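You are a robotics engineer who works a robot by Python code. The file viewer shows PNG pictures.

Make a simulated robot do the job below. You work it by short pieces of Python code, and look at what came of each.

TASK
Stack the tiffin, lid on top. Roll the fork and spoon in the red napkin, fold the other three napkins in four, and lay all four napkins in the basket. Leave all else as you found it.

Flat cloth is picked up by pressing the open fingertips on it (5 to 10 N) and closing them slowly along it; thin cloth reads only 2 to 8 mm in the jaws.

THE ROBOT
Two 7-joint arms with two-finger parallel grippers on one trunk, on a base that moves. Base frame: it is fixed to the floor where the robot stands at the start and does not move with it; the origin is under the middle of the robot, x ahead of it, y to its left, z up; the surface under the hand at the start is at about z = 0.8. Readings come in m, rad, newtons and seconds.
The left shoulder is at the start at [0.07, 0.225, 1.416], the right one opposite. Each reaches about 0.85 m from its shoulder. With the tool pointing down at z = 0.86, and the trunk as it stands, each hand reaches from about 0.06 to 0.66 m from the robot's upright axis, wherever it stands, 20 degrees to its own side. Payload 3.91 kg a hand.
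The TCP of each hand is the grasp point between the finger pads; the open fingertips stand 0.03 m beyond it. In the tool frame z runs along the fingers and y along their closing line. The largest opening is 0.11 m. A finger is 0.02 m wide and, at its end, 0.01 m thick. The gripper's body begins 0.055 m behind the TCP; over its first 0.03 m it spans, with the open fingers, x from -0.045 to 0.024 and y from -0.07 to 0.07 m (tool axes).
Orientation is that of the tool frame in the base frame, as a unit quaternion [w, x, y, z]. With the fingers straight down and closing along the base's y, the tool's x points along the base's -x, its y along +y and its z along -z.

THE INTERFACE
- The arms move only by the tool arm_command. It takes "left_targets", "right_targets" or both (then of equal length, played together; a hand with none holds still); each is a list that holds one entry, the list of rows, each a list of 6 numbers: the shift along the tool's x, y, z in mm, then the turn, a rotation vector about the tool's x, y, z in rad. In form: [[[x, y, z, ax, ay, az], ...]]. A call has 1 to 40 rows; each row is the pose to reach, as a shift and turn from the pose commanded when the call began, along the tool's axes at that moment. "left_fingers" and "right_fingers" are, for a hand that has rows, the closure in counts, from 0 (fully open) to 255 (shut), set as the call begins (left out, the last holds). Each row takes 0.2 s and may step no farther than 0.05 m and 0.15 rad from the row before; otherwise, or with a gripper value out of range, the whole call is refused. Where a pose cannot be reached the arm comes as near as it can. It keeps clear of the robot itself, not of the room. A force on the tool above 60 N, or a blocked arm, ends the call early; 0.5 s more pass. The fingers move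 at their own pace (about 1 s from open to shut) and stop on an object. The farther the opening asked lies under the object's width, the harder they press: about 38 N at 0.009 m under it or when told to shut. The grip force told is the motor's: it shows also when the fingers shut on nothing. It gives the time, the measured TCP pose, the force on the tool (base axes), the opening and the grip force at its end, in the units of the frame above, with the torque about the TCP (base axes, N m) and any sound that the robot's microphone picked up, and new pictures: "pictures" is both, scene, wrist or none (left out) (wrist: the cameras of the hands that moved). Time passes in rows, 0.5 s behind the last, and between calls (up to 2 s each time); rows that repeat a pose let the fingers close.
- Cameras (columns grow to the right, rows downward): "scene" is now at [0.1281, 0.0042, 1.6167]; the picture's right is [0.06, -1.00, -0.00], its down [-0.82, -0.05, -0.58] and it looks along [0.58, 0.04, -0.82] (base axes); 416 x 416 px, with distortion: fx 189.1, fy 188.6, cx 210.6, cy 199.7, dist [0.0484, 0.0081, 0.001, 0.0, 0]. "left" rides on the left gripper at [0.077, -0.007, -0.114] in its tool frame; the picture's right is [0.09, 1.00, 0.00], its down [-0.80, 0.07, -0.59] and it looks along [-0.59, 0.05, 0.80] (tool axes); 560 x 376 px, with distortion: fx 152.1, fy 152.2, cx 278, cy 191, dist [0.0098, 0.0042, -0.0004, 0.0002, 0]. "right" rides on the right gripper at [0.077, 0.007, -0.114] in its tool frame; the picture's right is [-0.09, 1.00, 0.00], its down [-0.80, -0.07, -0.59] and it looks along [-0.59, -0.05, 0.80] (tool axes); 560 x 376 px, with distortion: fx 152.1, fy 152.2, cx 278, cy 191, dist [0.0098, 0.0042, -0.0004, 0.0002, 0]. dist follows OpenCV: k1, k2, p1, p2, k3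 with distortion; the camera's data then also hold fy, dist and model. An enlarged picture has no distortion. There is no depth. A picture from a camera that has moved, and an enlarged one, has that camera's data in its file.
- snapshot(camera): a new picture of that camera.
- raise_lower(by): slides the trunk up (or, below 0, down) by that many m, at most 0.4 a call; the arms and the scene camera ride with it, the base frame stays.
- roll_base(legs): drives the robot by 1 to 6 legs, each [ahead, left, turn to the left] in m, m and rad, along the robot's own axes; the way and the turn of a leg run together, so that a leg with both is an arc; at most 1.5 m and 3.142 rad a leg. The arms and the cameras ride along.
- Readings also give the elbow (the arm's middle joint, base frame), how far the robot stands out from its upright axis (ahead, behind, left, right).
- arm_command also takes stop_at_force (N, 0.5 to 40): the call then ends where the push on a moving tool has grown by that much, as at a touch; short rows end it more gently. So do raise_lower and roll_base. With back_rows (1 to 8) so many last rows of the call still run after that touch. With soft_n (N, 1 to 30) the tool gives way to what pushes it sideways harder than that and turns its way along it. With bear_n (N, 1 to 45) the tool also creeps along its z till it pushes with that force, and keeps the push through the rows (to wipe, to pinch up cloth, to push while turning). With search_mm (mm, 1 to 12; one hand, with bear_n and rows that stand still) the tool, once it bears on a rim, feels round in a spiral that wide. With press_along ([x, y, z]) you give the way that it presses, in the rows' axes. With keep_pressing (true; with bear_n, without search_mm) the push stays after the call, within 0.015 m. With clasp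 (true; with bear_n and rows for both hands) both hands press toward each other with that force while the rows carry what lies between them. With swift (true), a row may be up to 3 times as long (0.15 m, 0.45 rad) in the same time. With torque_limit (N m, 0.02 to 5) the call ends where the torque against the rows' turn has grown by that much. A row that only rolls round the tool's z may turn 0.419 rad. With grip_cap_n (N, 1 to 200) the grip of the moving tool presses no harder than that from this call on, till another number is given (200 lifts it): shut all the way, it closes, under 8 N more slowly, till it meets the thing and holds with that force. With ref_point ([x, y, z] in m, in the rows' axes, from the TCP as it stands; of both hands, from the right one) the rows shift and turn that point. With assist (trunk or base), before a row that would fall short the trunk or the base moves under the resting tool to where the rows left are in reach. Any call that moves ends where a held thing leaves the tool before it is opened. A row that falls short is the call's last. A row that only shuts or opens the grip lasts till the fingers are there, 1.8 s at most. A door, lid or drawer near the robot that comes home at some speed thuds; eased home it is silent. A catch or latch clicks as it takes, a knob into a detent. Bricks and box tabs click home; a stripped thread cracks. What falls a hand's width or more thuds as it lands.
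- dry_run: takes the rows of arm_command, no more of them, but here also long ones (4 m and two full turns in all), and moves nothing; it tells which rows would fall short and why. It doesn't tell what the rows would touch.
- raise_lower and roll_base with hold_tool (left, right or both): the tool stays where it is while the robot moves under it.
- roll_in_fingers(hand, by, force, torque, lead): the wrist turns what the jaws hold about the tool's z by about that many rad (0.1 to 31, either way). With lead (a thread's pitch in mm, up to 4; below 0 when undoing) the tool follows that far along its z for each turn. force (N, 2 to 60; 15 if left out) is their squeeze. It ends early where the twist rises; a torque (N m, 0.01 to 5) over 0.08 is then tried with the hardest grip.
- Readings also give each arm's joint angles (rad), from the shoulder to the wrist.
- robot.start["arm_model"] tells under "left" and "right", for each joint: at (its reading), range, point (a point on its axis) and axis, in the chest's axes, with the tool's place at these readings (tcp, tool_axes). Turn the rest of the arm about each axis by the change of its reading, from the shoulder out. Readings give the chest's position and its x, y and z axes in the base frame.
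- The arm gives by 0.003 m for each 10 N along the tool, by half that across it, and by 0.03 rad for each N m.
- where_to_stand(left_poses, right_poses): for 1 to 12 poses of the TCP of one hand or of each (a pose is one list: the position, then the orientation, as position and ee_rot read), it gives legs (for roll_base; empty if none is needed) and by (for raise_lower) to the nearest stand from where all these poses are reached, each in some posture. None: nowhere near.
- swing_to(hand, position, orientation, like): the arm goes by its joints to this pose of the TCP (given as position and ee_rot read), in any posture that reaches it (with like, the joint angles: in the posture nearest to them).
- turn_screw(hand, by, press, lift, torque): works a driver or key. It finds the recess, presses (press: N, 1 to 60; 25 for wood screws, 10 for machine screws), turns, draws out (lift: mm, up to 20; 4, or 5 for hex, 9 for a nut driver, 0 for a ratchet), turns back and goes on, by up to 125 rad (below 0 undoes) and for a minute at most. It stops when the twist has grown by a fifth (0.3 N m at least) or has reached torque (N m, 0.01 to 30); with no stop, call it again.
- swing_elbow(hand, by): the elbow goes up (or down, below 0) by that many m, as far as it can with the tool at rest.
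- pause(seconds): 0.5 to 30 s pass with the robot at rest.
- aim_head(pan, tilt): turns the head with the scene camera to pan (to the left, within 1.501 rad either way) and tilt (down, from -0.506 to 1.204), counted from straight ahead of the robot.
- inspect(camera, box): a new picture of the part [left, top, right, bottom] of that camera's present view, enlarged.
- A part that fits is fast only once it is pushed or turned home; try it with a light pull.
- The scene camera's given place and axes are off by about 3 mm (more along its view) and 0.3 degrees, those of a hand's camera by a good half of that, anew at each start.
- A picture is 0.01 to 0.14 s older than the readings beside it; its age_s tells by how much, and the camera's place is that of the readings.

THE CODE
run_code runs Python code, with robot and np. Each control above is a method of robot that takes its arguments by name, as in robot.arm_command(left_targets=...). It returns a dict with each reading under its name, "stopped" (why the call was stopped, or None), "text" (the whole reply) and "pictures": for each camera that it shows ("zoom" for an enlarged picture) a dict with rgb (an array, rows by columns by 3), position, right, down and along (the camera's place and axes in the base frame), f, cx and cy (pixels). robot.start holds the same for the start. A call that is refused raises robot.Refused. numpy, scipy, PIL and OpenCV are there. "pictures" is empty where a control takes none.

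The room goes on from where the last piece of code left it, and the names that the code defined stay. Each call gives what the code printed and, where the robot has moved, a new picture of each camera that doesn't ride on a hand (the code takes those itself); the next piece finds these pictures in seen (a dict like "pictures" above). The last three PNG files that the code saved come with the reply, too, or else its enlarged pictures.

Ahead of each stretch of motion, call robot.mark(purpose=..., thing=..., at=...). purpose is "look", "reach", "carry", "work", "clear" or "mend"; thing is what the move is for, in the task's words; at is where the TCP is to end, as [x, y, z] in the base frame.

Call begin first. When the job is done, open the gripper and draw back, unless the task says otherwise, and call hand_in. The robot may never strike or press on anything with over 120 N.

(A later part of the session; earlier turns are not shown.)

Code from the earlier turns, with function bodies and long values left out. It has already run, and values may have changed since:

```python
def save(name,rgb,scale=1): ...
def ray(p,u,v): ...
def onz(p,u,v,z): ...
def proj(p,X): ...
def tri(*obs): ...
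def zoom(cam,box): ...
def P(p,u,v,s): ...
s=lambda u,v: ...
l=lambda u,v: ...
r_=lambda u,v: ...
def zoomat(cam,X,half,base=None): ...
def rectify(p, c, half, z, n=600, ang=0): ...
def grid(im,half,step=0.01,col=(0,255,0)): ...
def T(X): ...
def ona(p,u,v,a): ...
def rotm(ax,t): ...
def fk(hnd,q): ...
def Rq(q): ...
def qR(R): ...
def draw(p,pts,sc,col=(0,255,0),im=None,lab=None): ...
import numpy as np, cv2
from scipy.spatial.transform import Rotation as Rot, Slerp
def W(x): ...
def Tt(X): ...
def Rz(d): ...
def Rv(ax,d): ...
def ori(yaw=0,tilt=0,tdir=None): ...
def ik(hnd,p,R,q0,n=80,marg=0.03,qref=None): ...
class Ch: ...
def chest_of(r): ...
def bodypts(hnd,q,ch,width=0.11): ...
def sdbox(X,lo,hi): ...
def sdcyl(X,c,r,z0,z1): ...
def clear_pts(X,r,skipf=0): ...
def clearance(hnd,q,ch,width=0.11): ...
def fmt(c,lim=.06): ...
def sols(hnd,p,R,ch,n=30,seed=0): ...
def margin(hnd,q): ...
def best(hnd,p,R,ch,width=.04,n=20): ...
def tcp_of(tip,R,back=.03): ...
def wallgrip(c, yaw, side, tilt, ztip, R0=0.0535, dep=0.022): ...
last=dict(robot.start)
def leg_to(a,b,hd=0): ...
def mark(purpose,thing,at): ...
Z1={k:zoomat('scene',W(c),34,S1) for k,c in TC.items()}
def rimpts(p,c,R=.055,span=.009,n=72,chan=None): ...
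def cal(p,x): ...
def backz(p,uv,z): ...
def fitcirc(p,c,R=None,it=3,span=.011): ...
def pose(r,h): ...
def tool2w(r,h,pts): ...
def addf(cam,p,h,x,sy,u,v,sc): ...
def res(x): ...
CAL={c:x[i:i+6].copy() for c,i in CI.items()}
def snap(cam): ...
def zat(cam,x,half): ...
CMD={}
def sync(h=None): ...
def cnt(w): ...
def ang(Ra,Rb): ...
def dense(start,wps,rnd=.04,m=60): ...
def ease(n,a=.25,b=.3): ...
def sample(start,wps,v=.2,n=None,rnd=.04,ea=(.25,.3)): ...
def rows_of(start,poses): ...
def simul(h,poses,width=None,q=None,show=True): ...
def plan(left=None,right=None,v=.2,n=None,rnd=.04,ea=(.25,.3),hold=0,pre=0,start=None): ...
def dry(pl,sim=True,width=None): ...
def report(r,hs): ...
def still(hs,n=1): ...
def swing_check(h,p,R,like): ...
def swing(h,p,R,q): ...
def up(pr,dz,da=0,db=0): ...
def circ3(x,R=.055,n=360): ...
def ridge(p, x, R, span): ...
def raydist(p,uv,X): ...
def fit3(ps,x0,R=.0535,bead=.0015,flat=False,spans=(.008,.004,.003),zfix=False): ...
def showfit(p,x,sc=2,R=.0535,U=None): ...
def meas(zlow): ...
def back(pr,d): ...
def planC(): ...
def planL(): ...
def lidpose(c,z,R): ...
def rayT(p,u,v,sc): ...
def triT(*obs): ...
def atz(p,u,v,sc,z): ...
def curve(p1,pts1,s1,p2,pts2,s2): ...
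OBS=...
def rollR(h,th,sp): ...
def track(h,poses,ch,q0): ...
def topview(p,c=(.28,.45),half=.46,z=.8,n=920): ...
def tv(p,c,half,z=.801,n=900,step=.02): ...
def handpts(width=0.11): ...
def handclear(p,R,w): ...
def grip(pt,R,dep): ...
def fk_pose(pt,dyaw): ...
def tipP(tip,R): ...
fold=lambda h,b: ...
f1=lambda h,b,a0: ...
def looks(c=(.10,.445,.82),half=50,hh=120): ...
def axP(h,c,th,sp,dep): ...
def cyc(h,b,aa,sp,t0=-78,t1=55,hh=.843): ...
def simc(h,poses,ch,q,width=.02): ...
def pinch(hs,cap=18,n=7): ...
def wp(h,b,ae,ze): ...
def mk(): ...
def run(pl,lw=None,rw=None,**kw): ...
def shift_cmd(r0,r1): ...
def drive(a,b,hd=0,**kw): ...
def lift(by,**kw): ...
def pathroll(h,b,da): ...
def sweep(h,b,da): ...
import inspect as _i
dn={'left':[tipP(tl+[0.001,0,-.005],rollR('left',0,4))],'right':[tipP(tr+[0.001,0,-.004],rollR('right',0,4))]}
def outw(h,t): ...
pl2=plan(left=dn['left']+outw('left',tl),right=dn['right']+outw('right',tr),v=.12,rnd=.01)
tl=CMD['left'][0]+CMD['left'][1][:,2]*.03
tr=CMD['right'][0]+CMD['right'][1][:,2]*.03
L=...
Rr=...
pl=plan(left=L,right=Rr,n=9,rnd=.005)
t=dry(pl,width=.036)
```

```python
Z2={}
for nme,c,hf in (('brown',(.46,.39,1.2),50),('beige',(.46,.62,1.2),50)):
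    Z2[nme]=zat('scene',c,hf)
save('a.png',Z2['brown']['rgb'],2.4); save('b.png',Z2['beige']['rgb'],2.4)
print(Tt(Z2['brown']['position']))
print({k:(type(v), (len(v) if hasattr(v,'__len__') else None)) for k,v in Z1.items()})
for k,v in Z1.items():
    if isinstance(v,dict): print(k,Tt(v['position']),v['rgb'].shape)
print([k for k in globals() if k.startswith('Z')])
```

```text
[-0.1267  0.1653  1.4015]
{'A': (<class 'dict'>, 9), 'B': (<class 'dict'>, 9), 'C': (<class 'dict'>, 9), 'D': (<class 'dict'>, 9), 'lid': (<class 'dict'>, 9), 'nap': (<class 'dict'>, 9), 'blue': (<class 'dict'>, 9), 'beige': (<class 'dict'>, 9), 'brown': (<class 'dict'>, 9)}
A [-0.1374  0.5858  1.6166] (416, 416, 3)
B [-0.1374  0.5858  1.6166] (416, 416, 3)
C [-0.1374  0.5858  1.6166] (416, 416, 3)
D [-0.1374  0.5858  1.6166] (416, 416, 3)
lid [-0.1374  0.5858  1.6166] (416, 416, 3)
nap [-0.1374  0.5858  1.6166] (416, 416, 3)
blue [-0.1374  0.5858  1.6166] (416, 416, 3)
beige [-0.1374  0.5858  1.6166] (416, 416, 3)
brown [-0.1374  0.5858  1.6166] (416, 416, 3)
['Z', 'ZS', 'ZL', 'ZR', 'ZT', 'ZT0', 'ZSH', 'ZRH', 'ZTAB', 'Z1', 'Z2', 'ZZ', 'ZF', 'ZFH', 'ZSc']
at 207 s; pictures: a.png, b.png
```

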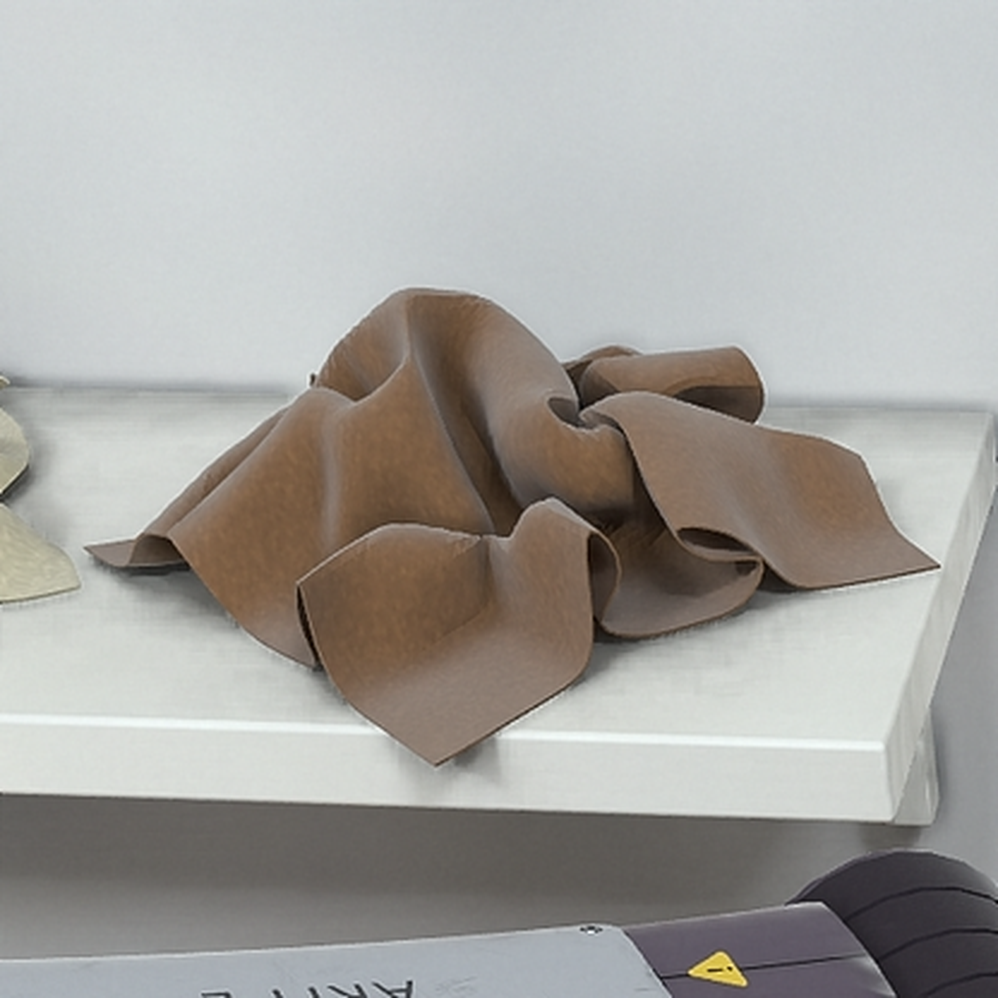

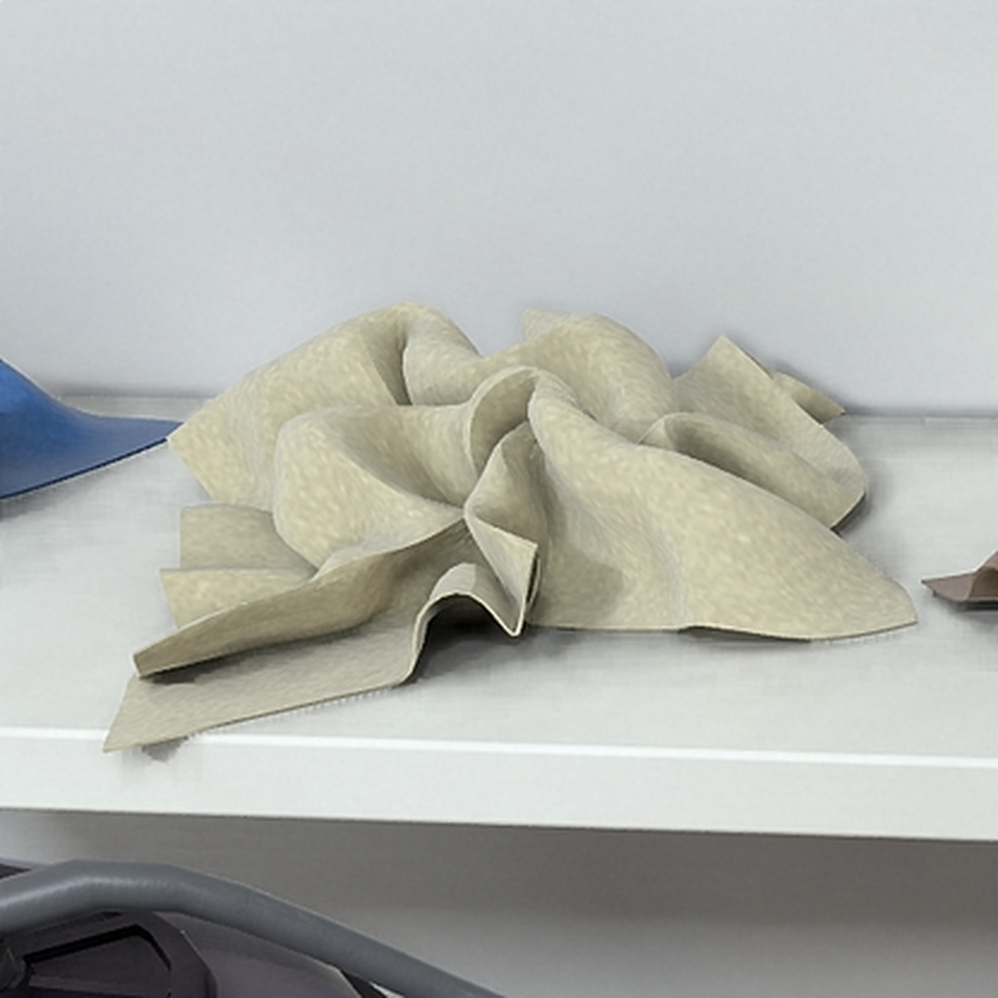

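```python
Z1c={k:cal(Z1[k],CAL['scene']) for k in ('brown','beige','blue')}
save('a.png',Z1c['brown']['rgb'],2.4); save('b.png',Z1c['beige']['rgb'],2.4); save('c.png',Z1c['blue']['rgb'],2.4)
```

```text
at 207 s; pictures: a.png, b.png, c.png
```

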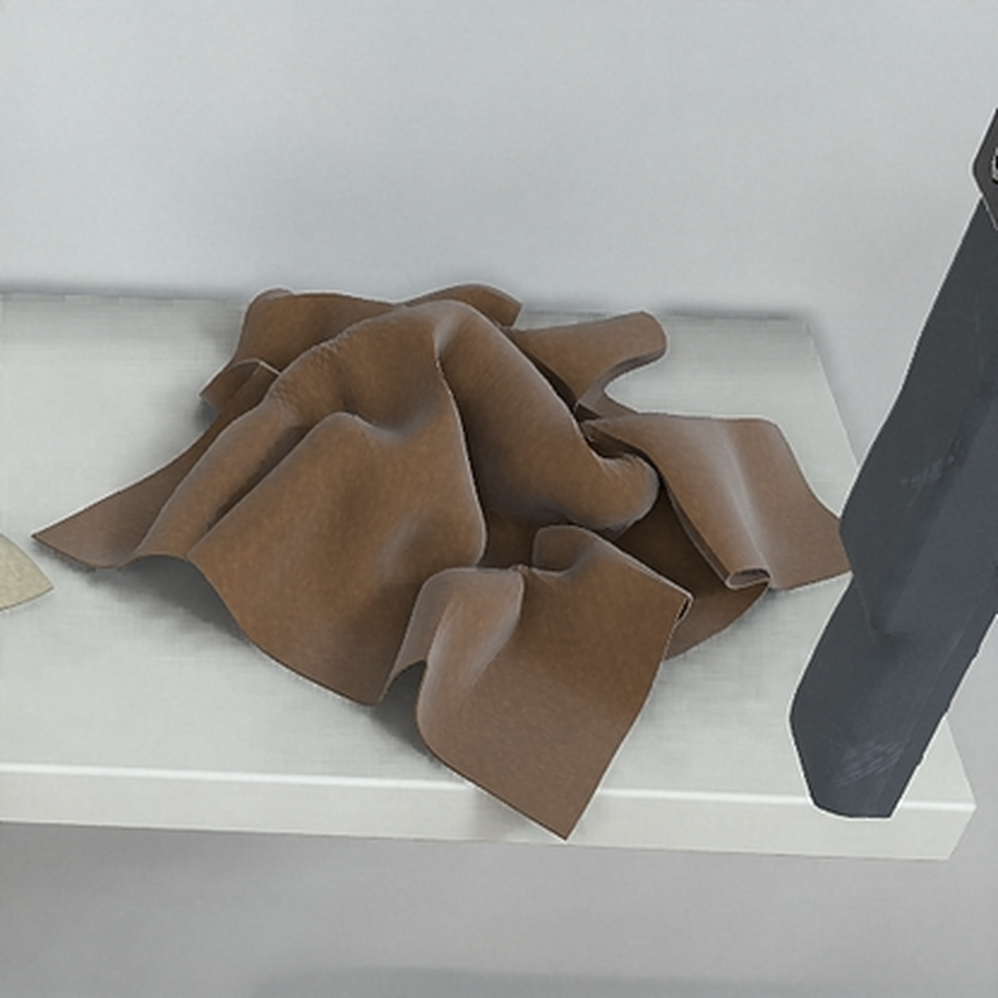

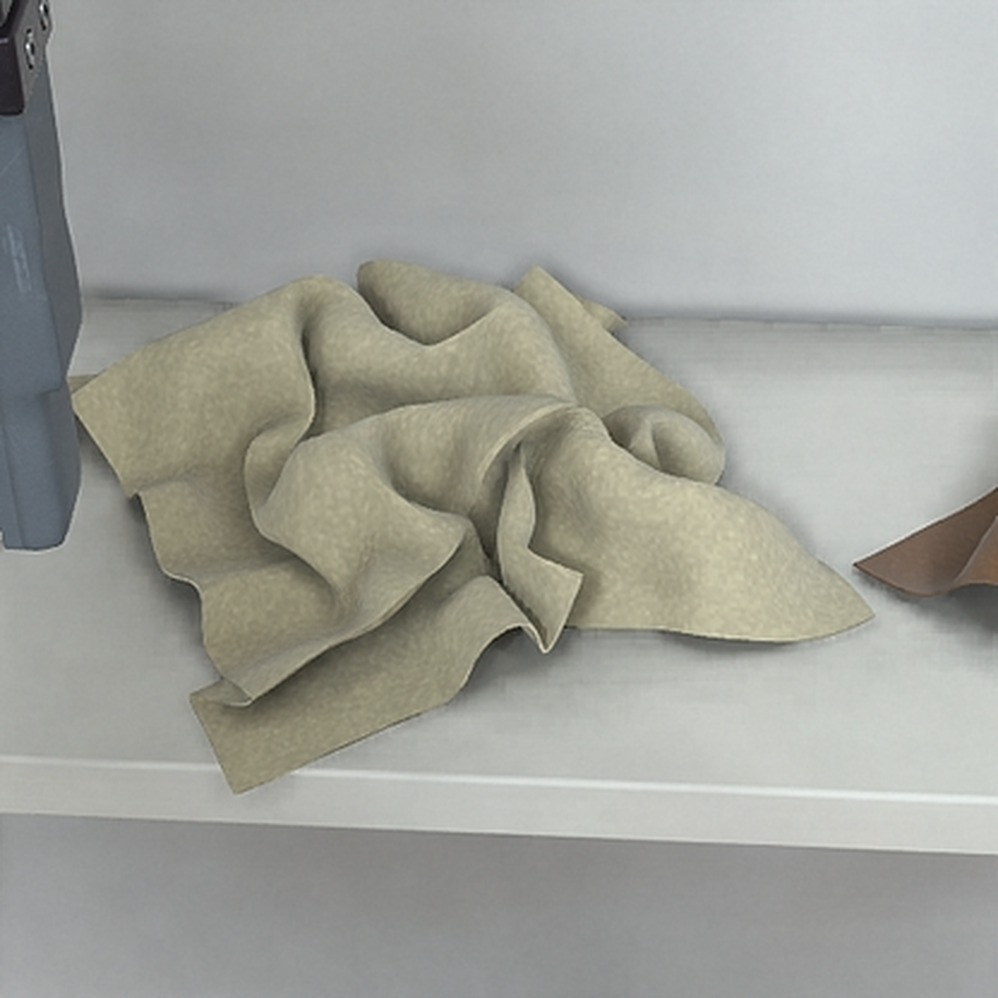

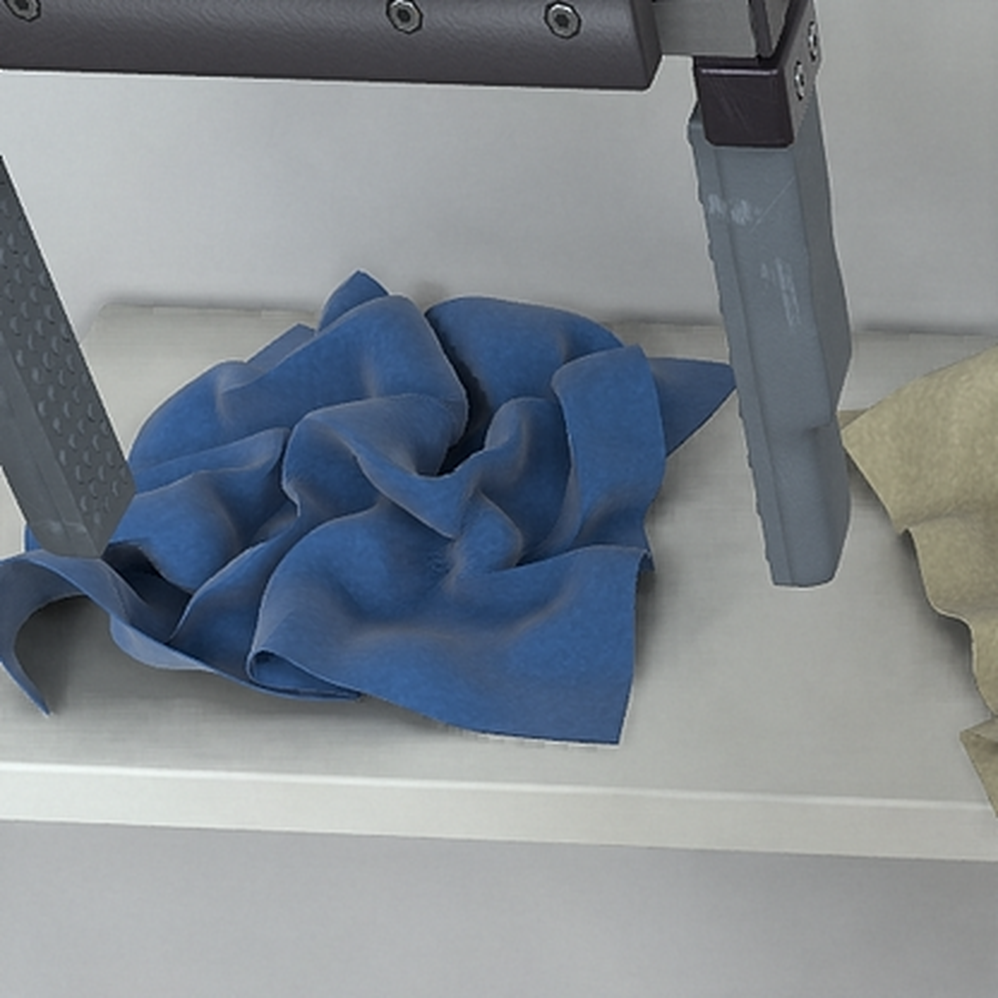

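```python
s=2.4
def T2(n,a,b,n2=None): 
    X,e=triT((Z2[n2 or n],*a,s),(Z1c[n],*b,s)); return X,e
for lab,n,a,b in (('brown front','brown',(437,766),(567,840)),('brown left','brown',(83,547),(32,537)),('beige front','beige',(103,752),(236,794)),('beige right','beige',(917,623),(875,617)),('beige left','beige',(166,438),(72,396)),('beige back','beige',(845,412),(628,321)),('beige k','beige',(538,543),(583,573)),('beige k2','beige',(516,635),(547,652)),('beige k3','beige',(402,683),(447,704)),('beige k4','beige',(130,678),(190,697)),('brown k','brown',(788,587),(775,590)),('brown k2','brown',(310,667),(375,706))):
    print(lab,*T2(n,a,b))
print('brown right',atz(Z2['brown'],941,568,s,1.174))
print('shelf front edge', [atz(Z2['brown'],u,v,s,1.172) for u,v in ((0,718),(885,746))],[atz(Z1c['brown'],u,v,s,1.172) for u,v in ((0,768),(973,805))])
print('blue front',atz(Z1c['blue'],620,744,s,1.174),'arch',atz(Z1c['blue'],50,716,s,1.174),'right',atz(Z2['beige'],182,423,s,1.174))
print('shelf corner',T2('brown',(885,746),(974,805)))
```

```text
brown front [0.3599 0.3833 1.1692] [0.0003, 0.0003]
brown left [0.4722 0.5162 1.1717] [0.0004, 0.0004]
beige front [0.3682 0.6798 1.17  ] [0.0, 0.0]
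beige right [0.4526 0.5105 1.1694] [0.0003, 0.0003]
beige left [0.5168 0.7443 1.1862] [0.0006, 0.0006]
beige back [0.585  0.5836 1.1742] [0.0005, 0.0005]
beige k [0.4373 0.5922 1.1914] [0.0002, 0.0002]
beige k2 [0.4236 0.601  1.1758] [0.0001, 0.0001]
beige k3 [0.4085 0.6271 1.1697] [0.0005, 0.0005]
beige k4 [0.4057 0.6966 1.1705] [0.0002, 0.0002]
brown k [0.4588 0.3138 1.1725] [0.0003, 0.0003]
brown k2 [0.4038 0.4283 1.1725] [0.0003, 0.0003]
brown right [0.4687 0.2732 1.174 ]
shelf front edge [array([0.372, 0.497, 1.172]), array([0.3715, 0.2737, 1.172 ])] [array([0.3748, 0.527 , 1.172 ]), array([0.3756, 0.2795, 1.172 ])]
blue front [0.3923 0.7854 1.174 ] arch [0.3946 0.9396 1.174 ] right [0.5631 0.7784 1.174 ]
shelf corner (array([0.3812, 0.2759, 1.1674]), [0.0001, 0.0001])
at 207 s; pictures: none, as the robot has not moved
```

```python
OBS['shelf']=('b',[0.378,0.276,1.150],[0.6,1.0,1.169])
ch0=chest_of(last); print(ch0)
import dis
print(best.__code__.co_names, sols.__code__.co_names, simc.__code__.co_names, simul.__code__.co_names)
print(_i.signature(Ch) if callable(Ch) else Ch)
print(ori(0,25,0), ori(0,25))
# hem directions at brown corners
zs=1.170
for lab,p,pts in (('Z2',Z2['brown'],[(437,766),(350,705),(585,672),(941,568),(800,588),(893,525)]),('Z1',Z1c['brown'],[(567,840),(435,755),(625,735),(775,590),(848,572),(835,515)])):
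    print(lab,[atz(p,u,v,2.4,zs)[:2] for u,v in pts])
save('a.png',tv(Z2['brown'],(.47,.39),.14,z=1.17)); save('b.png',tv(Z1c['brown'],(.47,.39),.14,z=1.17))
```

```text
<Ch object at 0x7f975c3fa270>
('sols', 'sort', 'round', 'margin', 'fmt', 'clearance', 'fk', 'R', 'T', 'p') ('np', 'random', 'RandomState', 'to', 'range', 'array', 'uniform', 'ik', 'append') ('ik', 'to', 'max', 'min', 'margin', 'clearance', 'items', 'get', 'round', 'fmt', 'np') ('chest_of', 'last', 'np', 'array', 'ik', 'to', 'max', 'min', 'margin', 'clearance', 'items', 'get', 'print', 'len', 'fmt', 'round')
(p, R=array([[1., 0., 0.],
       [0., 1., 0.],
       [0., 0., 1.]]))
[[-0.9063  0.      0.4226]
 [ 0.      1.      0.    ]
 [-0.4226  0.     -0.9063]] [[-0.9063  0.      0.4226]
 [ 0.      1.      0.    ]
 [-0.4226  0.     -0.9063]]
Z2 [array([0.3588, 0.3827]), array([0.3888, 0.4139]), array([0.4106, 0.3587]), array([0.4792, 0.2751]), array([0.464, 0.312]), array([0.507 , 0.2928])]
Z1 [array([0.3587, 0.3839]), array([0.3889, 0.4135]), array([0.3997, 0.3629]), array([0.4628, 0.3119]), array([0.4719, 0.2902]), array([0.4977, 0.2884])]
at 207 s; pictures: a.png, b.png
```

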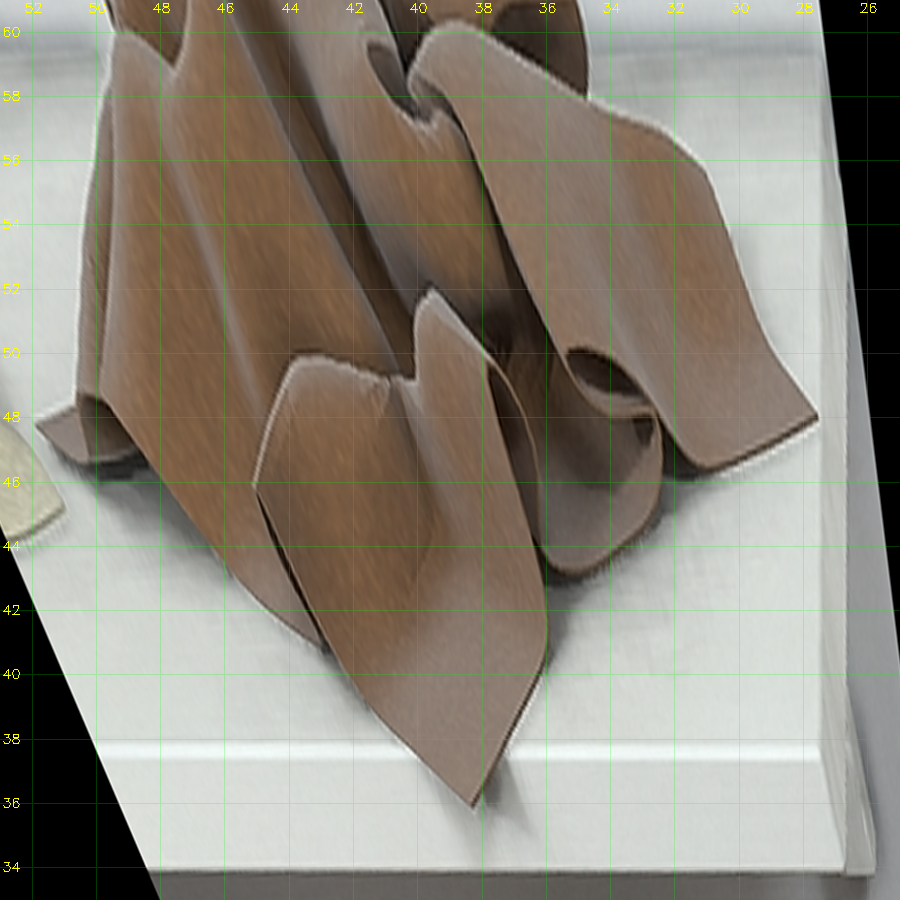

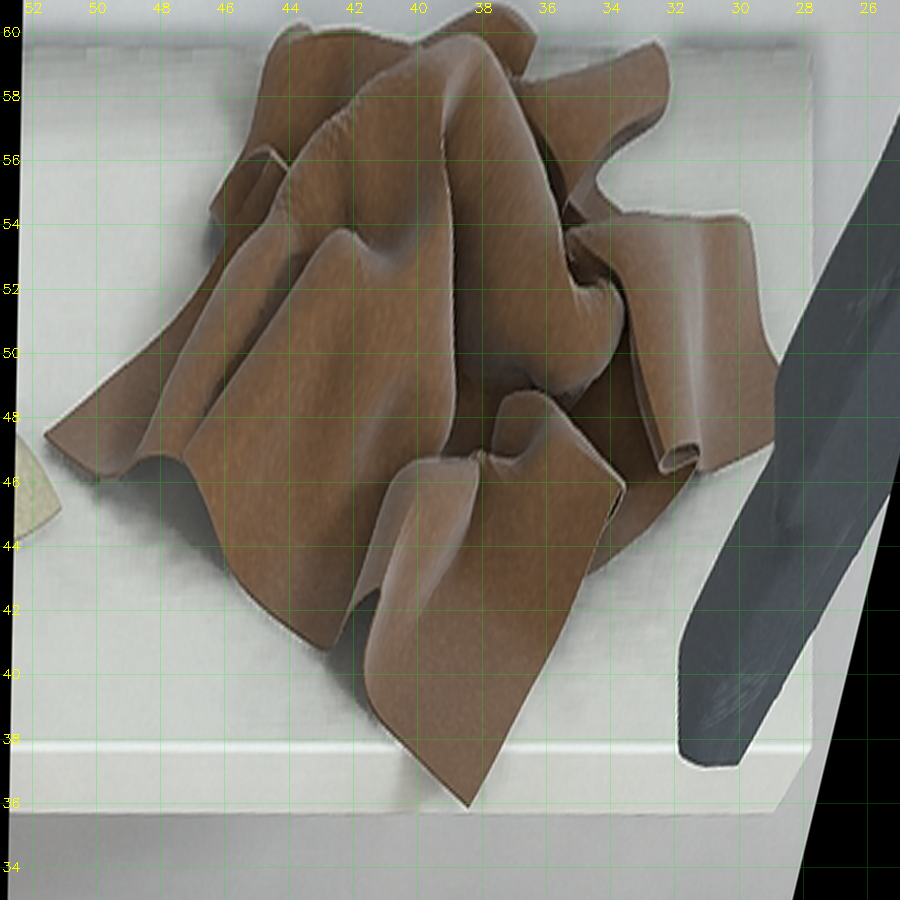

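```python
ch0=chest_of(last); print(ch0.p,ch0.R)
qL=np.array(last['left_joint angles']); qR=np.array(last['right_joint angles'])
def chz(z,b=None,a=None):
    p=ch0.p.copy(); p[2]=z
    if b is not None: p[1]=b
    if a is not None: p[0]=a
    return Ch(p,ch0.R)
def interp(p0,p1,n=8):
    out=[]; rv=Rot.from_matrix(p0[1].T@p1[1]).as_rotvec()
    for t in np.linspace(0,1,n+1)[1:]:
        out.append((p0[0]+(p1[0]-p0[0])*t,p0[1]@Rot.from_rotvec(rv*t).as_matrix()))
    return out
def chain(p0,wps,n=6):
    o=[]
    for w in wps: o+=interp(p0,w,n); p0=w
    return o
GL=tipP((.377,.386,1.1715),rollR('left',-60,0))
for z in (1.25,1.30,1.36,1.42):
    print('chest',z)
    print(' L',simc('left',chain(CMD['left'],[tipP((.27,.30,1.0),rollR('left',-45,0)),up(GL,0,-.06),GL])[6:],chz(z),qL,.04))
    for tl_ in (25,35,45):
        GR=tipP((.482,.290,1.171),ori(180,tl_,0))
        print(' R',tl_,simc('right',chain(CMD['right'],[tipP((.35,.15,1.05),ori(120,35,0)),up(GR,.05,-.03,-.05),GR])[6:],chz(z),qR,.03))
```

```text
[-0.2536  0.1634  1.2071] [[ 1.      0.0019  0.0055]
 [-0.0019  1.      0.0001]
 [-0.0055 -0.0001  1.    ]]
chest 1.25
 L (0.0001, 0.27, {'shelf': 0.011}, array([ 2. ,  1. , -1.8,  2. , -1. , -0.6,  0.8]))
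 R 25 (0.0585, 0.03, {'shelf': -0.004}, array([ 2.2, -0.4, -2.5,  0.7, -0.7,  0.8, -0.1]))
 R 35 (0.0877, 0.03, {'shelf': 0.022}, array([ 2. , -0.4, -2.2,  0.5, -1.2,  0.5, -0.5]))
 R 45 (0.0002, 0.03, {'shelf': -0.005}, array([ 1.6, -0.4, -0.8,  0.4, -0.9, -1.1, -1.5]))
chest 1.3
 L (0.0002, 0.26, {'shelf': 0.011}, array([ 2. ,  1. , -1.9,  2. , -0.8, -0.7,  0.8]))
 R 25 (0.0546, 0.03, {'shelf': -0.002}, array([ 2.1, -0.4, -2.5,  0.7, -0.6,  0.7, -0.1]))
 R 35 (0.0235, 0.03, {'shelf': -0.008}, array([ 1.5, -0.4, -0.5,  0.4, -0.8, -1.3, -1.8]))
 R 45 (0.0002, 0.03, {'shelf': -0.005}, array([ 1.6, -0.4, -1.1,  0.4, -1. , -0.8, -1.2]))
chest 1.36
 L (0.0001, 0.28, {'shelf': 0.011}, array([ 1.9,  1. , -2.1,  2. , -0.6, -0.7,  0.7]))
 R 25 (0.0526, 0.03, {'shelf': -0.0}, array([ 2. , -0.4, -2.5,  0.7, -0.6,  0.6, -0.1]))
 R 35 (0.0082, 0.03, {'shelf': -0.005}, array([ 1.4, -0.4, -0.6,  0.5, -0.6, -1.2, -1.9]))
 R 45 (0.0002, 0.03, {'shelf': -0.005}, array([ 1.6, -0.4, -1.4,  0.4, -1. , -0.6, -1. ]))
chest 1.42
 L (0.0002, 0.16, {'shelf': 0.011}, array([ 1.9,  0.9, -2.3,  2. , -0.3, -0.8,  0.7]))
 R 25 (0.1114, 0.03, {'shelf': 0.034}, array([ 1.7, -0.4, -2.2,  0.4, -1.1,  0.4, -0.6]))
 R 35 (0.0056, 0.03, {'shelf': -0.003}, array([ 1.3, -0.4, -0.7,  0.5, -0.4, -1.1, -2. ]))
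 R 45 (0.0001, 0.03, {'shelf': -0.005}, array([ 1.5, -0.4, -1.5,  0.4, -0.9, -0.6, -1. ]))
at 207 s; pictures: none, as the robot has not moved
```

```python
print([ (np.round(j['range'],2)) for j in robot.start['arm_model']['right']['joints']] if 'joints' in robot.start['arm_model']['right'] else robot.start['arm_model']['right'].keys())
for bb in (.30,.36):
  for z in (1.30,1.36):
    ch=chz(z,bb); print('base',bb,'chest',z)
    print(' L',simc('left',chain(CMD['left'],[tipP((.27,.36,1.0),rollR('left',-45,0)),up(GL,0,-.06),GL])[6:],ch,qL,.04))
    for tl_ in (30,40):
        GR=tipP((.482,.290,1.171),ori(180,tl_,0))
        print(' R',tl_,simc('right',chain(CMD['right'],[tipP((.35,.2,1.05),ori(120,35,0)),up(GR,.05,-.03,-.05),GR])[6:],ch,qR,.03))
```

```text
dict_keys(['at', 'range', 'point', 'axis', 'slides', 'tcp', 'tool_axes', 'ax', 'pt'])
base 0.3 chest 1.3
 L (0.0, 0.13, {'shelf': 0.011}, array([ 1.9,  0.6, -1.8,  1.9, -1.1, -0.7,  1.2]))
 R 30 (0.0001, 0.23, {'shelf': -0.003}, array([ 2. , -0.2, -2.2,  0.7, -1.1,  0.4, -0.6]))
 R 40 (0.0002, 0.38, {'shelf': -0.005}, array([ 2. , -0. , -2.1,  1. , -1. ,  0.1, -0.5]))
base 0.3 chest 1.36
 L (0.0002, 0.24, {'shelf': 0.011}, array([ 1.8,  0.6, -1.9,  1.9, -1. , -0.9,  1.2]))
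 R 30 (0.0001, 0.26, {'shelf': -0.003}, array([ 1.9, -0.1, -2.3,  0.8, -1. ,  0.3, -0.5]))
 R 40 (0.0001, 0.36, {'shelf': -0.005}, array([ 2. , -0. , -2.2,  1. , -0.9,  0. , -0.4]))
base 0.36 chest 1.3
 L (0.0002, 0.03, {'shelf': 0.011}, array([ 1.9,  0.3, -1.8,  1.8, -1.2, -0.7,  1.4]))
 R 30 (0.0001, 0.36, {'shelf': -0.003}, array([ 2. ,  0. , -2.2,  0.9, -1. ,  0.3, -0.6]))
 R 40 (0.0, 0.43, {'shelf': -0.005}, array([ 2.1,  0.2, -2.1,  1.2, -0.9,  0. , -0.5]))
base 0.36 chest 1.36
 L (0.0, 0.09, {'shelf': 0.011}, array([ 1.8,  0.3, -1.9,  1.8, -1.1, -0.9,  1.3]))
 R 30 (0.0, 0.34, {'shelf': -0.003}, array([ 2. ,  0. , -2.2,  0.9, -0.9,  0.3, -0.6]))
 R 40 (0.0, 0.36, {'shelf': -0.005}, array([ 2. ,  0.2, -2.2,  1.2, -0.9, -0. , -0.5]))
at 207 s; pictures: none, as the robot has not moved
```

```python
print(np.array(robot.start['arm_model']['right']['range']),np.array(robot.start['arm_model']['left']['range']))
bb=.31
def tst(h,wps,ch,w=.02,q=None,skip=6):
    q=(qL if h=='left' else qR) if q is None else q
    return simc(h,chain(CMD[h],wps)[skip:],ch,q,w)
for z in (1.28,1.34):
    ch=chz(z,bb); print('chest',z)
    for tl_ in (15,20,25):
        GR=tipP((.482,.290,1.171),ori(180,tl_,0))
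        print(' R',tl_,tst('right',[tipP((.35,.2,1.05),ori(120,35,0)),up(GR,.05,-.03,-.05),GR],ch,.03))
    for h,sg in (('left',1),('right',-1)):
        for sp in (10,30):
            w=[tipP((.15,bb+sg*.125,1.12),rollR(h,-45,sp)),tipP((.06,bb+sg*.125,1.05),rollR(h,-45,sp)),tipP((.24,bb+sg*.125,.93),rollR(h,-30,sp)),tipP((.08,bb+sg*.125,.815),rollR(h,-45,sp))]
            print(' fold',h,sp,tst(h,w,ch))
    # mid pinch
    for near,far in (('left','right'),('right','left')):
        yn=0; yf=180
        pre=lambda h,y:tipP((.15,bb+(.1 if h=='left' else -.1),.9),ori({'left':-90,'right':90}[h]*(1.5 if y else .5),0))
        print(' mid near',near,tst(near,[pre(near,0),tipP((.10,bb,.803),ori(0,20,0))],ch),'\n     far',far,tst(far,[pre(far,1),tipP((.19,bb,.803),ori(180,8,180))],ch))
```

```text
[[-1.1519  2.9671]
 [-0.4014  2.5656]
 [-2.5656  2.5656]
 [ 0.0349  2.5133]
 [-1.4661  1.4661]
 [-2.0071  2.0071]
 [-3.002   3.002 ]] [[-1.1519  2.9671]
 [-0.4014  2.5656]
 [-2.5656  2.5656]
 [ 0.0349  2.5133]
 [-1.4661  1.4661]
 [-2.0071  2.0071]
 [-3.002   3.002 ]]
chest 1.28
 R 15 (0.0451, 0.03, {'shelf': -0.009}, array([ 2. , -0.3, -2.5,  0.4, -1.1,  1. , -0.6]))
 R 20 (0.0221, 0.03, {'shelf': -0.006}, array([ 2. , -0.3, -2.5,  0.5, -1. ,  0.9, -0.5]))
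 R 25 (0.0002, 0.09, {'shelf': -0.002}, array([ 2. , -0.3, -2.5,  0.4, -1.1,  0.8, -0.7]))
 fold left 10 (0.0991, 0.03, {'table': 0.001}, array([ 0.7,  0.9, -2.1,  2.2,  1. , -0.9, -0.6]))
 fold left 30 (0.1166, 0.03, {'table': -0.001}, array([-0.8,  0.3,  0. ,  2.1, -0.6, -0.3, -1. ]))
 fold right 10 (0.0988, 0.03, {'table': 0.001, 'basket': 0.048}, array([ 0.6,  0.9, -2.1,  2.2,  1. , -0.8, -0.6]))
 fold right 30 (0.0823, 0.03, {'table': -0.001, 'basket': 0.045}, array([-0.8,  0.3,  0. ,  2.1, -0.6, -0.3, -1. ]))
 mid near left (0.0009, 0.03, {'table': -0.001}, array([ 0.9,  0.3, -1.6,  1.8, -1.4, -1. ,  3. ])) 
     far right (0.0, 0.34, {'table': 0.002, 'basket': 0.029}, array([ 1.5, -0. , -2.2,  1.3, -1. ,  0.3, -0.3]))
 mid near right (0.0005, 0.03, {'table': -0.001}, array([ 0.9,  0.3, -1.6,  1.8, -1.4, -1. ,  3. ])) 
     far left (0.0, 0.33, {'table': 0.002, 'basket': 0.029}, array([ 1.5,  0. , -2.2,  1.3, -1. ,  0.3, -0.3]))
chest 1.34
 R 15 (0.0328, 0.03, {'shelf': -0.005}, array([ 1.9, -0.3, -2.5,  0.5, -0.9,  0.9, -0.5]))
 R 20 (0.0074, 0.03, {'shelf': -0.002}, array([ 1.9, -0.3, -2.5,  0.5, -1. ,  0.8, -0.5]))
 R 25 (0.0001, 0.18, {'shelf': -0.002}, array([ 1.9, -0.2, -2.3,  0.6, -1. ,  0.6, -0.6]))
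 fold left 10 (0.0943, 0.03, {'table': 0.001}, array([ 0.6,  0.8, -2.1,  1.9,  1. , -0.8, -0.5]))
 fold left 30 (0.1001, 0.03, {'table': -0.001}, array([-0.7, -0. ,  0.2,  1.9, -0.8, -0.3, -1.3]))
 fold right 10 (0.0627, 0.03, {'table': 0.001, 'basket': 0.048}, array([ 0.6,  0.8, -2.1,  1.9,  1. , -0.8, -0.5]))
 fold right 30 (0.0442, 0.03, {'table': -0.001, 'basket': 0.045}, array([-0.7, -0. ,  0.2,  1.9, -0.8, -0.3, -1.3]))
 mid near left (0.0001, 0.14, {'table': -0.0}, array([ 1. ,  0.3, -1.9,  1.7, -1.1, -0.9,  2.9])) 
     far right (0.0, 0.27, {'table': 0.002, 'basket': 0.029}, array([ 1.4, -0.1, -2.3,  1.1, -0.9,  0.3, -0.3]))
 mid near right (0.0002, 0.14, {'table': -0.0}, array([ 1. ,  0.3, -1.9,  1.7, -1.1, -0.9,  2.9])) 
     far left (0.0, 0.29, {'table': 0.002, 'basket': 0.029}, array([ 1.4, -0.1, -2.3,  1.1, -0.9,  0.3, -0.3]))
at 207 s; pictures: none, as the robot has not moved
```

```python
for z in (1.28,1.34,1.40):
    ch=chz(z,bb); print('chest',z)
    for h,sg in (('left',1),):
        for sp in (10,30):
          for th0 in (0,-15):
            w=[tipP((.22,bb+sg*.125,1.14),rollR(h,-25,sp)),tipP((.04,bb+sg*.125,1.07),rollR(h,th0,sp)),tipP((.23,bb+sg*.125,.93),rollR(h,-15,sp)),tipP((.09,bb+sg*.125,.815),rollR(h,-40,sp))]
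            print(' fold',h,sp,th0,tst(h,w,ch))
    for h,sg in (('left',1),('right',-1)):
        w=[tipP((.25,.28+sg*.04,1.06),rollR(h,-30,14)),tipP((.42,.28+sg*.04,1.04),rollR(h,-55,14)),tipP((.53,.28+sg*.04,.95),rollR(h,-55,14)),tipP((.42,.28+sg*.04,.822),rollR(h,-35,14))]
        print(' basket',h,tst(h,w,ch))
```

```text
chest 1.28
 fold left 10 0 (0.0046, 0.03, {'table': 0.002}, array([ 1.2,  0.8, -2.5,  2.2,  0.7, -1. , -0.1]))
 fold left 10 -15 (0.0486, 0.03, {'table': 0.002}, array([ 1.1,  0.9, -2.4,  2.2,  0.7, -1. , -0.2]))
 fold left 30 0 (0.0102, 0.03, {'table': -0.0}, array([-0.1,  1.2, -1. ,  2.1,  0.1, -0.3, -0.3]))
 fold left 30 -15 (0.0543, 0.03, {'table': -0.0}, array([-0.4,  1.1, -0.6,  2.1, -0. , -0.3, -0.5]))
 basket left (0.0, 0.38, {'table': 0.01, 'shelf': 0.008, 'basket': -0.011}, array([ 1.3,  0.2, -2. ,  1.1, -0.5, -0.3,  0.7]))
 basket right (0.0, 0.44, {'table': 0.01, 'shelf': 0.017, 'basket': -0.003}, array([ 1.3,  0.4, -2. ,  1.1, -0.4, -0.2,  0.7]))
chest 1.34
 fold left 10 0 (0.0002, 0.03, {'table': 0.002}, array([ 1. ,  0.7, -2.5,  2. ,  0.7, -0.9, -0. ]))
 fold left 10 -15 (0.0721, 0.03, {'table': 0.002}, array([ 0.9,  0.8, -2.3,  2. ,  0.7, -0.9, -0.2]))
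 fold left 30 0 (0.0002, 0.03, {'table': -0.0}, array([-0.2,  1. , -0.9,  1.9,  0.1, -0.2, -0.5]))
 fold left 30 -15 (0.0392, 0.03, {'table': -0.0}, array([-0.5,  0.8, -0.5,  1.9, -0.1, -0.2, -0.7]))
 basket left (0.0001, 0.48, {'table': 0.01, 'shelf': 0.008, 'basket': -0.011}, array([ 1.2,  0.1, -2.1,  0.8, -0.3, -0.2,  0.7]))
 basket right (0.0, 0.5, {'table': 0.01, 'shelf': 0.017, 'basket': -0.003}, array([ 1.2,  0.3, -2. ,  0.9, -0.3, -0.2,  0.6]))
chest 1.4
 fold left 10 0 (0.0001, 0.03, {'table': 0.002}, array([ 1. ,  0.6, -2.5,  1.8,  0.7, -0.9,  0.2]))
 fold left 10 -15 (0.0204, 0.03, {'table': 0.002}, array([ 0.7,  0.8, -2.1,  1.8,  0.7, -0.8, -0.2]))
 fold left 30 0 (0.0, 0.09, {'table': -0.0}, array([ 0.7,  0.9, -2.2,  1.7,  0.6, -0.3, -0. ]))
 fold left 30 -15 (0.0163, 0.03, {'table': -0.0}, array([-0.5,  0.6, -0.4,  1.7, -0.2, -0.1, -0.8]))
 basket left (0.0001, 0.33, {'table': 0.01, 'shelf': 0.008, 'basket': -0.011}, array([ 1. , -0.1, -2.1,  0.4, -0.2, -0. ,  0.7]))
 basket right (0.0001, 0.46, {'table': 0.01, 'shelf': 0.017, 'basket': -0.003}, array([ 1.1,  0.1, -2.1,  0.6, -0.2, -0.1,  0.6]))
at 207 s; pictures: none, as the robot has not moved
```

```python
for z in (1.32,1.35,1.38):
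    ch=chz(z,bb); print('chest',z)
    for h,sg in (('left',1),):
        for sp in (10,30):
          for th0 in (8,0):
            w=[tipP((.22,bb+sg*.125,1.14),rollR(h,-20,sp)),tipP((.08,bb+sg*.125,1.07),rollR(h,th0,sp)),tipP((.25,bb+sg*.125,.93),rollR(h,-10,sp)),tipP((.12,bb+sg*.125,.815),rollR(h,-35,sp))]
            print(' fold',h,sp,th0,tst(h,w,ch))
    for h,sg in (('left',1),('right',-1)):
      for th in (-22,-27):
        w=[tipP((.25,.28+sg*.04,1.06),rollR(h,-30,14)),tipP((.42,.28+sg*.04,1.03),rollR(h,-58,14)),tipP((.53,.28+sg*.04,.95),rollR(h,-55,14)),tipP((.42,.28+sg*.04,.822),rollR(h,th,14))]
        print(' basket',h,th,tst(h,w,ch))
```

```text
chest 1.32
 fold left 10 8 (0.0002, 0.07, {'table': 0.003}, array([ 1.2,  0.8, -2.4,  2. ,  0.2, -0.9,  0.3]))
 fold left 10 0 (0.0002, 0.1, {'table': 0.003}, array([ 1.2,  0.8, -2.4,  2. ,  0.2, -0.9,  0.3]))
 fold left 30 8 (0.0, 0.23, {'table': 0.001}, array([ 1. ,  1.1, -2.1,  2. ,  0.3, -0.3,  0.1]))
 fold left 30 0 (0.0, 0.13, {'table': 0.001}, array([ 1. ,  1.1, -2.1,  2. ,  0.3, -0.3,  0.1]))
 basket left -22 (0.0001, 0.42, {'table': 0.013, 'shelf': 0.022, 'basket': -0.007}, array([ 1.3,  0. , -2. ,  0.6, -0.6,  0.1,  0.7]))
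 basket left -27 (0.0001, 0.47, {'table': 0.012, 'shelf': 0.022, 'basket': -0.011}, array([ 1.3,  0.1, -2. ,  0.8, -0.5, -0.1,  0.7]))
 basket right -22 (0.0, 0.48, {'table': 0.013, 'shelf': 0.027, 'basket': 0.005}, array([ 1.3,  0.2, -2. ,  0.8, -0.6,  0.1,  0.7]))
 basket right -27 (0.0, 0.48, {'table': 0.012, 'shelf': 0.027, 'basket': 0.004}, array([ 1.3,  0.2, -2. ,  0.9, -0.5, -0. ,  0.7]))
chest 1.35
 fold left 10 8 (0.0002, 0.12, {'table': 0.004}, array([ 1.2,  0.7, -2.4,  1.9,  0.3, -0.9,  0.3]))
 fold left 10 0 (0.0002, 0.15, {'table': 0.004}, array([ 1.2,  0.7, -2.4,  1.9,  0.3, -0.9,  0.3]))
 fold left 30 8 (0.0, 0.25, {'table': 0.001}, array([ 0.9,  1. , -2.1,  1.9,  0.3, -0.3,  0.1]))
 fold left 30 0 (0.0, 0.15, {'table': 0.001}, array([ 0.9,  1. , -2.1,  1.9,  0.3, -0.3,  0.1]))
 basket left -22 (0.0001, 0.32, {'table': 0.013, 'shelf': 0.022, 'basket': -0.007}, array([ 1.2, -0.1, -2.1,  0.4, -0.6,  0.2,  0.7]))
 basket left -27 (0.0001, 0.42, {'table': 0.012, 'shelf': 0.022, 'basket': -0.011}, array([ 1.2,  0. , -2.1,  0.6, -0.5,  0. ,  0.7]))
 basket right -22 (0.0001, 0.48, {'table': 0.013, 'shelf': 0.027, 'basket': 0.005}, array([ 1.2,  0.1, -2. ,  0.6, -0.5,  0.1,  0.7]))
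 basket right -27 (0.0001, 0.48, {'table': 0.012, 'shelf': 0.027, 'basket': 0.004}, array([ 1.2,  0.2, -2. ,  0.8, -0.4, -0. ,  0.7]))
chest 1.38
 fold left 10 8 (0.0001, 0.15, {'table': 0.003}, array([ 1.1,  0.7, -2.4,  1.8,  0.3, -0.9,  0.4]))
 fold left 10 0 (0.0001, 0.15, {'table': 0.003}, array([ 1.1,  0.7, -2.4,  1.8,  0.3, -0.9,  0.4]))
 fold left 30 8 (0.0, 0.29, {'table': 0.001}, array([ 0.9,  0.9, -2.1,  1.7,  0.4, -0.3,  0.1]))
 fold left 30 0 (0.0, 0.19, {'table': 0.001}, array([ 0.9,  0.9, -2.1,  1.7,  0.4, -0.3,  0.1]))
 basket left -22 (0.0017, 0.03, {'table': 0.014, 'shelf': 0.022, 'basket': -0.006}, array([ 1.1, -0.2, -2.5,  0.1, -0.3,  0.4,  1.1]))
 basket left -27 (0.0002, 0.3, {'table': 0.012, 'shelf': 0.022, 'basket': -0.011}, array([ 1.1, -0.1, -2.1,  0.4, -0.4,  0.1,  0.7]))
 basket right -22 (0.0001, 0.35, {'table': 0.013, 'shelf': 0.027, 'basket': 0.005}, array([ 1.1, -0. , -2.1,  0.4, -0.5,  0.2,  0.6]))
 basket right -27 (0.0001, 0.44, {'table': 0.012, 'shelf': 0.027, 'basket': 0.004}, array([ 1.1,  0.1, -2.1,  0.6, -0.4,  0.1,  0.7]))
at 207 s; pictures: none, as the robot has not moved
```

```python
for z in np.arange(1.207,1.35,.022):
    print(round(z,3),clearance('left',qL,chz(z),.03),clearance('right',qR,chz(z),.036))
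```

```text
1.207 {'table': 0.06129774133464938, 'shelf': 0.06155009453899768, 'wall': 0.21385261259670324, 'stack': 0.347831012378129, 'basket': 0.01715038750076075} {'table': 0.061111783169539025, 'shelf': 0.15678126155960243, 'wall': 0.18766013398235998, 'stack': 0.5840176450690556, 'basket': 0.03809595898652814}
1.229 {'table': 0.0832977413346494, 'shelf': 0.058142322726097956, 'wall': 0.21385261259670324, 'stack': 0.36076504661469644, 'basket': 0.024440841728680315} {'table': 0.08311178316953904, 'shelf': 0.1504765695590679, 'wall': 0.18766013398235998, 'stack': 0.5840176450690556, 'basket': 0.045970465895582985}
1.251 {'table': 0.10529774133464942, 'shelf': 0.05324235665028414, 'wall': 0.21385261259670324, 'stack': 0.3744372171103165, 'basket': 0.03672541501658379} {'table': 0.10511178316953906, 'shelf': 0.14600307374766935, 'wall': 0.18766013398235998, 'stack': 0.5840190875986976, 'basket': 0.05427335529240588}
1.273 {'table': 0.12729774133464944, 'shelf': 0.04908275634050015, 'wall': 0.21385261259670324, 'stack': 0.38877930651663506, 'basket': 0.05450834041219062} {'table': 0.12711178316953908, 'shelf': 0.14393698691816587, 'wall': 0.18766013398235998, 'stack': 0.5844037553522878, 'basket': 0.06804212942050118}
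1.295 {'table': 0.14929774133464946, 'shelf': 0.04874888933129251, 'wall': 0.21385261259670324, 'stack': 0.4014132218539266, 'basket': 0.07244011137664973} {'table': 0.1491117831695391, 'shelf': 0.13728951546938847, 'wall': 0.18766013398235998, 'stack': 0.5853403279909799, 'basket': 0.08495398008082954}
1.317 {'table': 0.17129774133464948, 'shelf': 0.032717203548301946, 'wall': 0.21385261259670324, 'stack': 0.40757298583747426, 'basket': 0.09048963056535143} {'table': 0.17111178316953912, 'shelf': 0.13192372499821436, 'wall': 0.18766013398235998, 'stack': 0.5870948021090666, 'basket': 0.10362062462730927}
1.339 {'table': 0.1932977413346495, 'shelf': 0.020727698638396692, 'wall': 0.21385261259670324, 'stack': 0.4147505839098193, 'basket': 0.10994871244051643} {'table': 0.19311178316953914, 'shelf': 0.12999921959924188, 'wall': 0.18766013398235998, 'stack': 0.5896599261902368, 'basket': 0.12100353243104534}
at 207 s; pictures: none, as the robot has not moved
```

```python
mark('reach','brown napkin',CMD['left'][0]+[0,0,.133])
r=lift(.133); sync()
DB=.32-.1634
RR=ori(180,24,0)
PL=tipP((.315,.386-DB,1.180),rollR('left',-60,0)); PR=tipP((.455,.285-DB,1.225),RR)
pl=plan(left=[tipP((.30,.228,1.02),rollR('left',-35,2)),tipP((.28,.229,1.12),rollR('left',-52,0)),PL],right=[tipP((.40,.11,1.12),Rv([0,1,0],-22)@ori(130,0)),PR],v=.2)
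t=dry(pl,width=.04)
```

```text
left tcp [0.356  0.226  1.0277] tip [0.3661 0.224  0.9995] err mm [-0.6 -0.3 -0.1] 0.005 rad F [-0.   0.1  0.8] M [-0.1   0.02 -0.02] w 0.0223 gf 0.1 q [ 1.64  0.34 -1.89  1.35 -1.06 -0.14  1.02]
right tcp [0.3796 0.1069 1.0278] tip [0.3897 0.1089 0.9996] err mm [-1.  -0.3 -0.3] 0.004 rad F [1.8 0.5 0.7] M [-0.03  0.35 -0.19] w 0.0355 gf 0.0 q [ 1.64  0.26 -1.92  1.21 -1.03 -0.07  0.96]
t 208.7 chest z 1.3409 stopped: None
 sim left 17 rows err 0.0001 margin 0.12 {'shelf': 0.022} q [ 1.91  0.46 -1.85  2.06 -1.33 -0.84  1.58]
 sim right 17 rows err 0.0002 margin 0.29 {} q [ 2.09 -0.1  -2.27  0.79 -1.09  0.56 -0.57]
 dry: every row is in reach
at 209 s; pictures: scene
```

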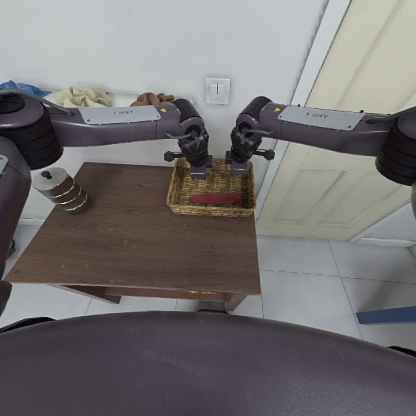

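```python
ZROLL=zat('scene',(.38,.17,.82),45)
mark('reach','brown napkin',PL[0])
r=run(pl,lw=.04,rw=.026)
mark('reach','brown napkin',PL[0]+[0,DB,0])
r=drive(-.263,.32)
zl=zat('left',(.37,.385,1.17),70); zr=zat('right',(.48,.285,1.17),70); zs=zat('scene',(.43,.35,1.17),40)
save('a.png',zs['rgb'],2.2); save('b.png',zl['rgb'],2); save('c.png',zr['rgb'],2)
```

```text
left tcp [0.2882 0.2307 1.1957] tip [0.3142 0.2306 1.1807] err mm [-0.8  1.3  0.7] 0.003 rad F [-2.4 -3.2  0.6] M [ 0.09 -0.06  0.23] w 0.0403 gf 0.0 q [ 2.03  0.43 -1.96  2.08 -1.28 -0.78  1.65]
right tcp [0.4422 0.1277 1.2536] tip [0.4544 0.1279 1.2262] err mm [-0.6 -0.7  1.2] 0.006 rad F [0.8 1.9 0.3] M [-0.16  0.28 -0.22] w 0.0255 gf 0.1 q [ 2.1  -0.08 -2.23  0.82 -1.12  0.52 -0.59]
t 213.3 chest z 1.3403 stopped: None left joints allow a turn about the tool's z of: [5.061, -1.396] right joints allow a turn about the tool's z of: [4.014, -2.618]
left tcp [0.2832 0.3927 1.1956] tip [0.3092 0.3928 1.1806] err mm [-0.8  1.3  0.7] 0.003 rad F [-1.9 -2.5  0.7] M [ 0.16 -0.1   0.24] w 0.0403 gf 0.1 q [ 2.03  0.43 -1.96  2.08 -1.28 -0.78  1.64]
right tcp [0.4378 0.291  1.2538] tip [0.4499 0.2913 1.2264] err mm [-0.2 -0.3  0.5] 0.003 rad F [1.1 0.6 1.1] M [-0.02  0.28 -0.13] w 0.0255 gf 0.1 q [ 2.1  -0.08 -2.23  0.82 -1.12  0.52 -0.59]
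t 215.4 chest z 1.3403 stopped: None
base [-0.263   0.3222  0.    ] 0.3384631015088294
at 215 s; pictures: scene, a.png, b.png, c.png
```

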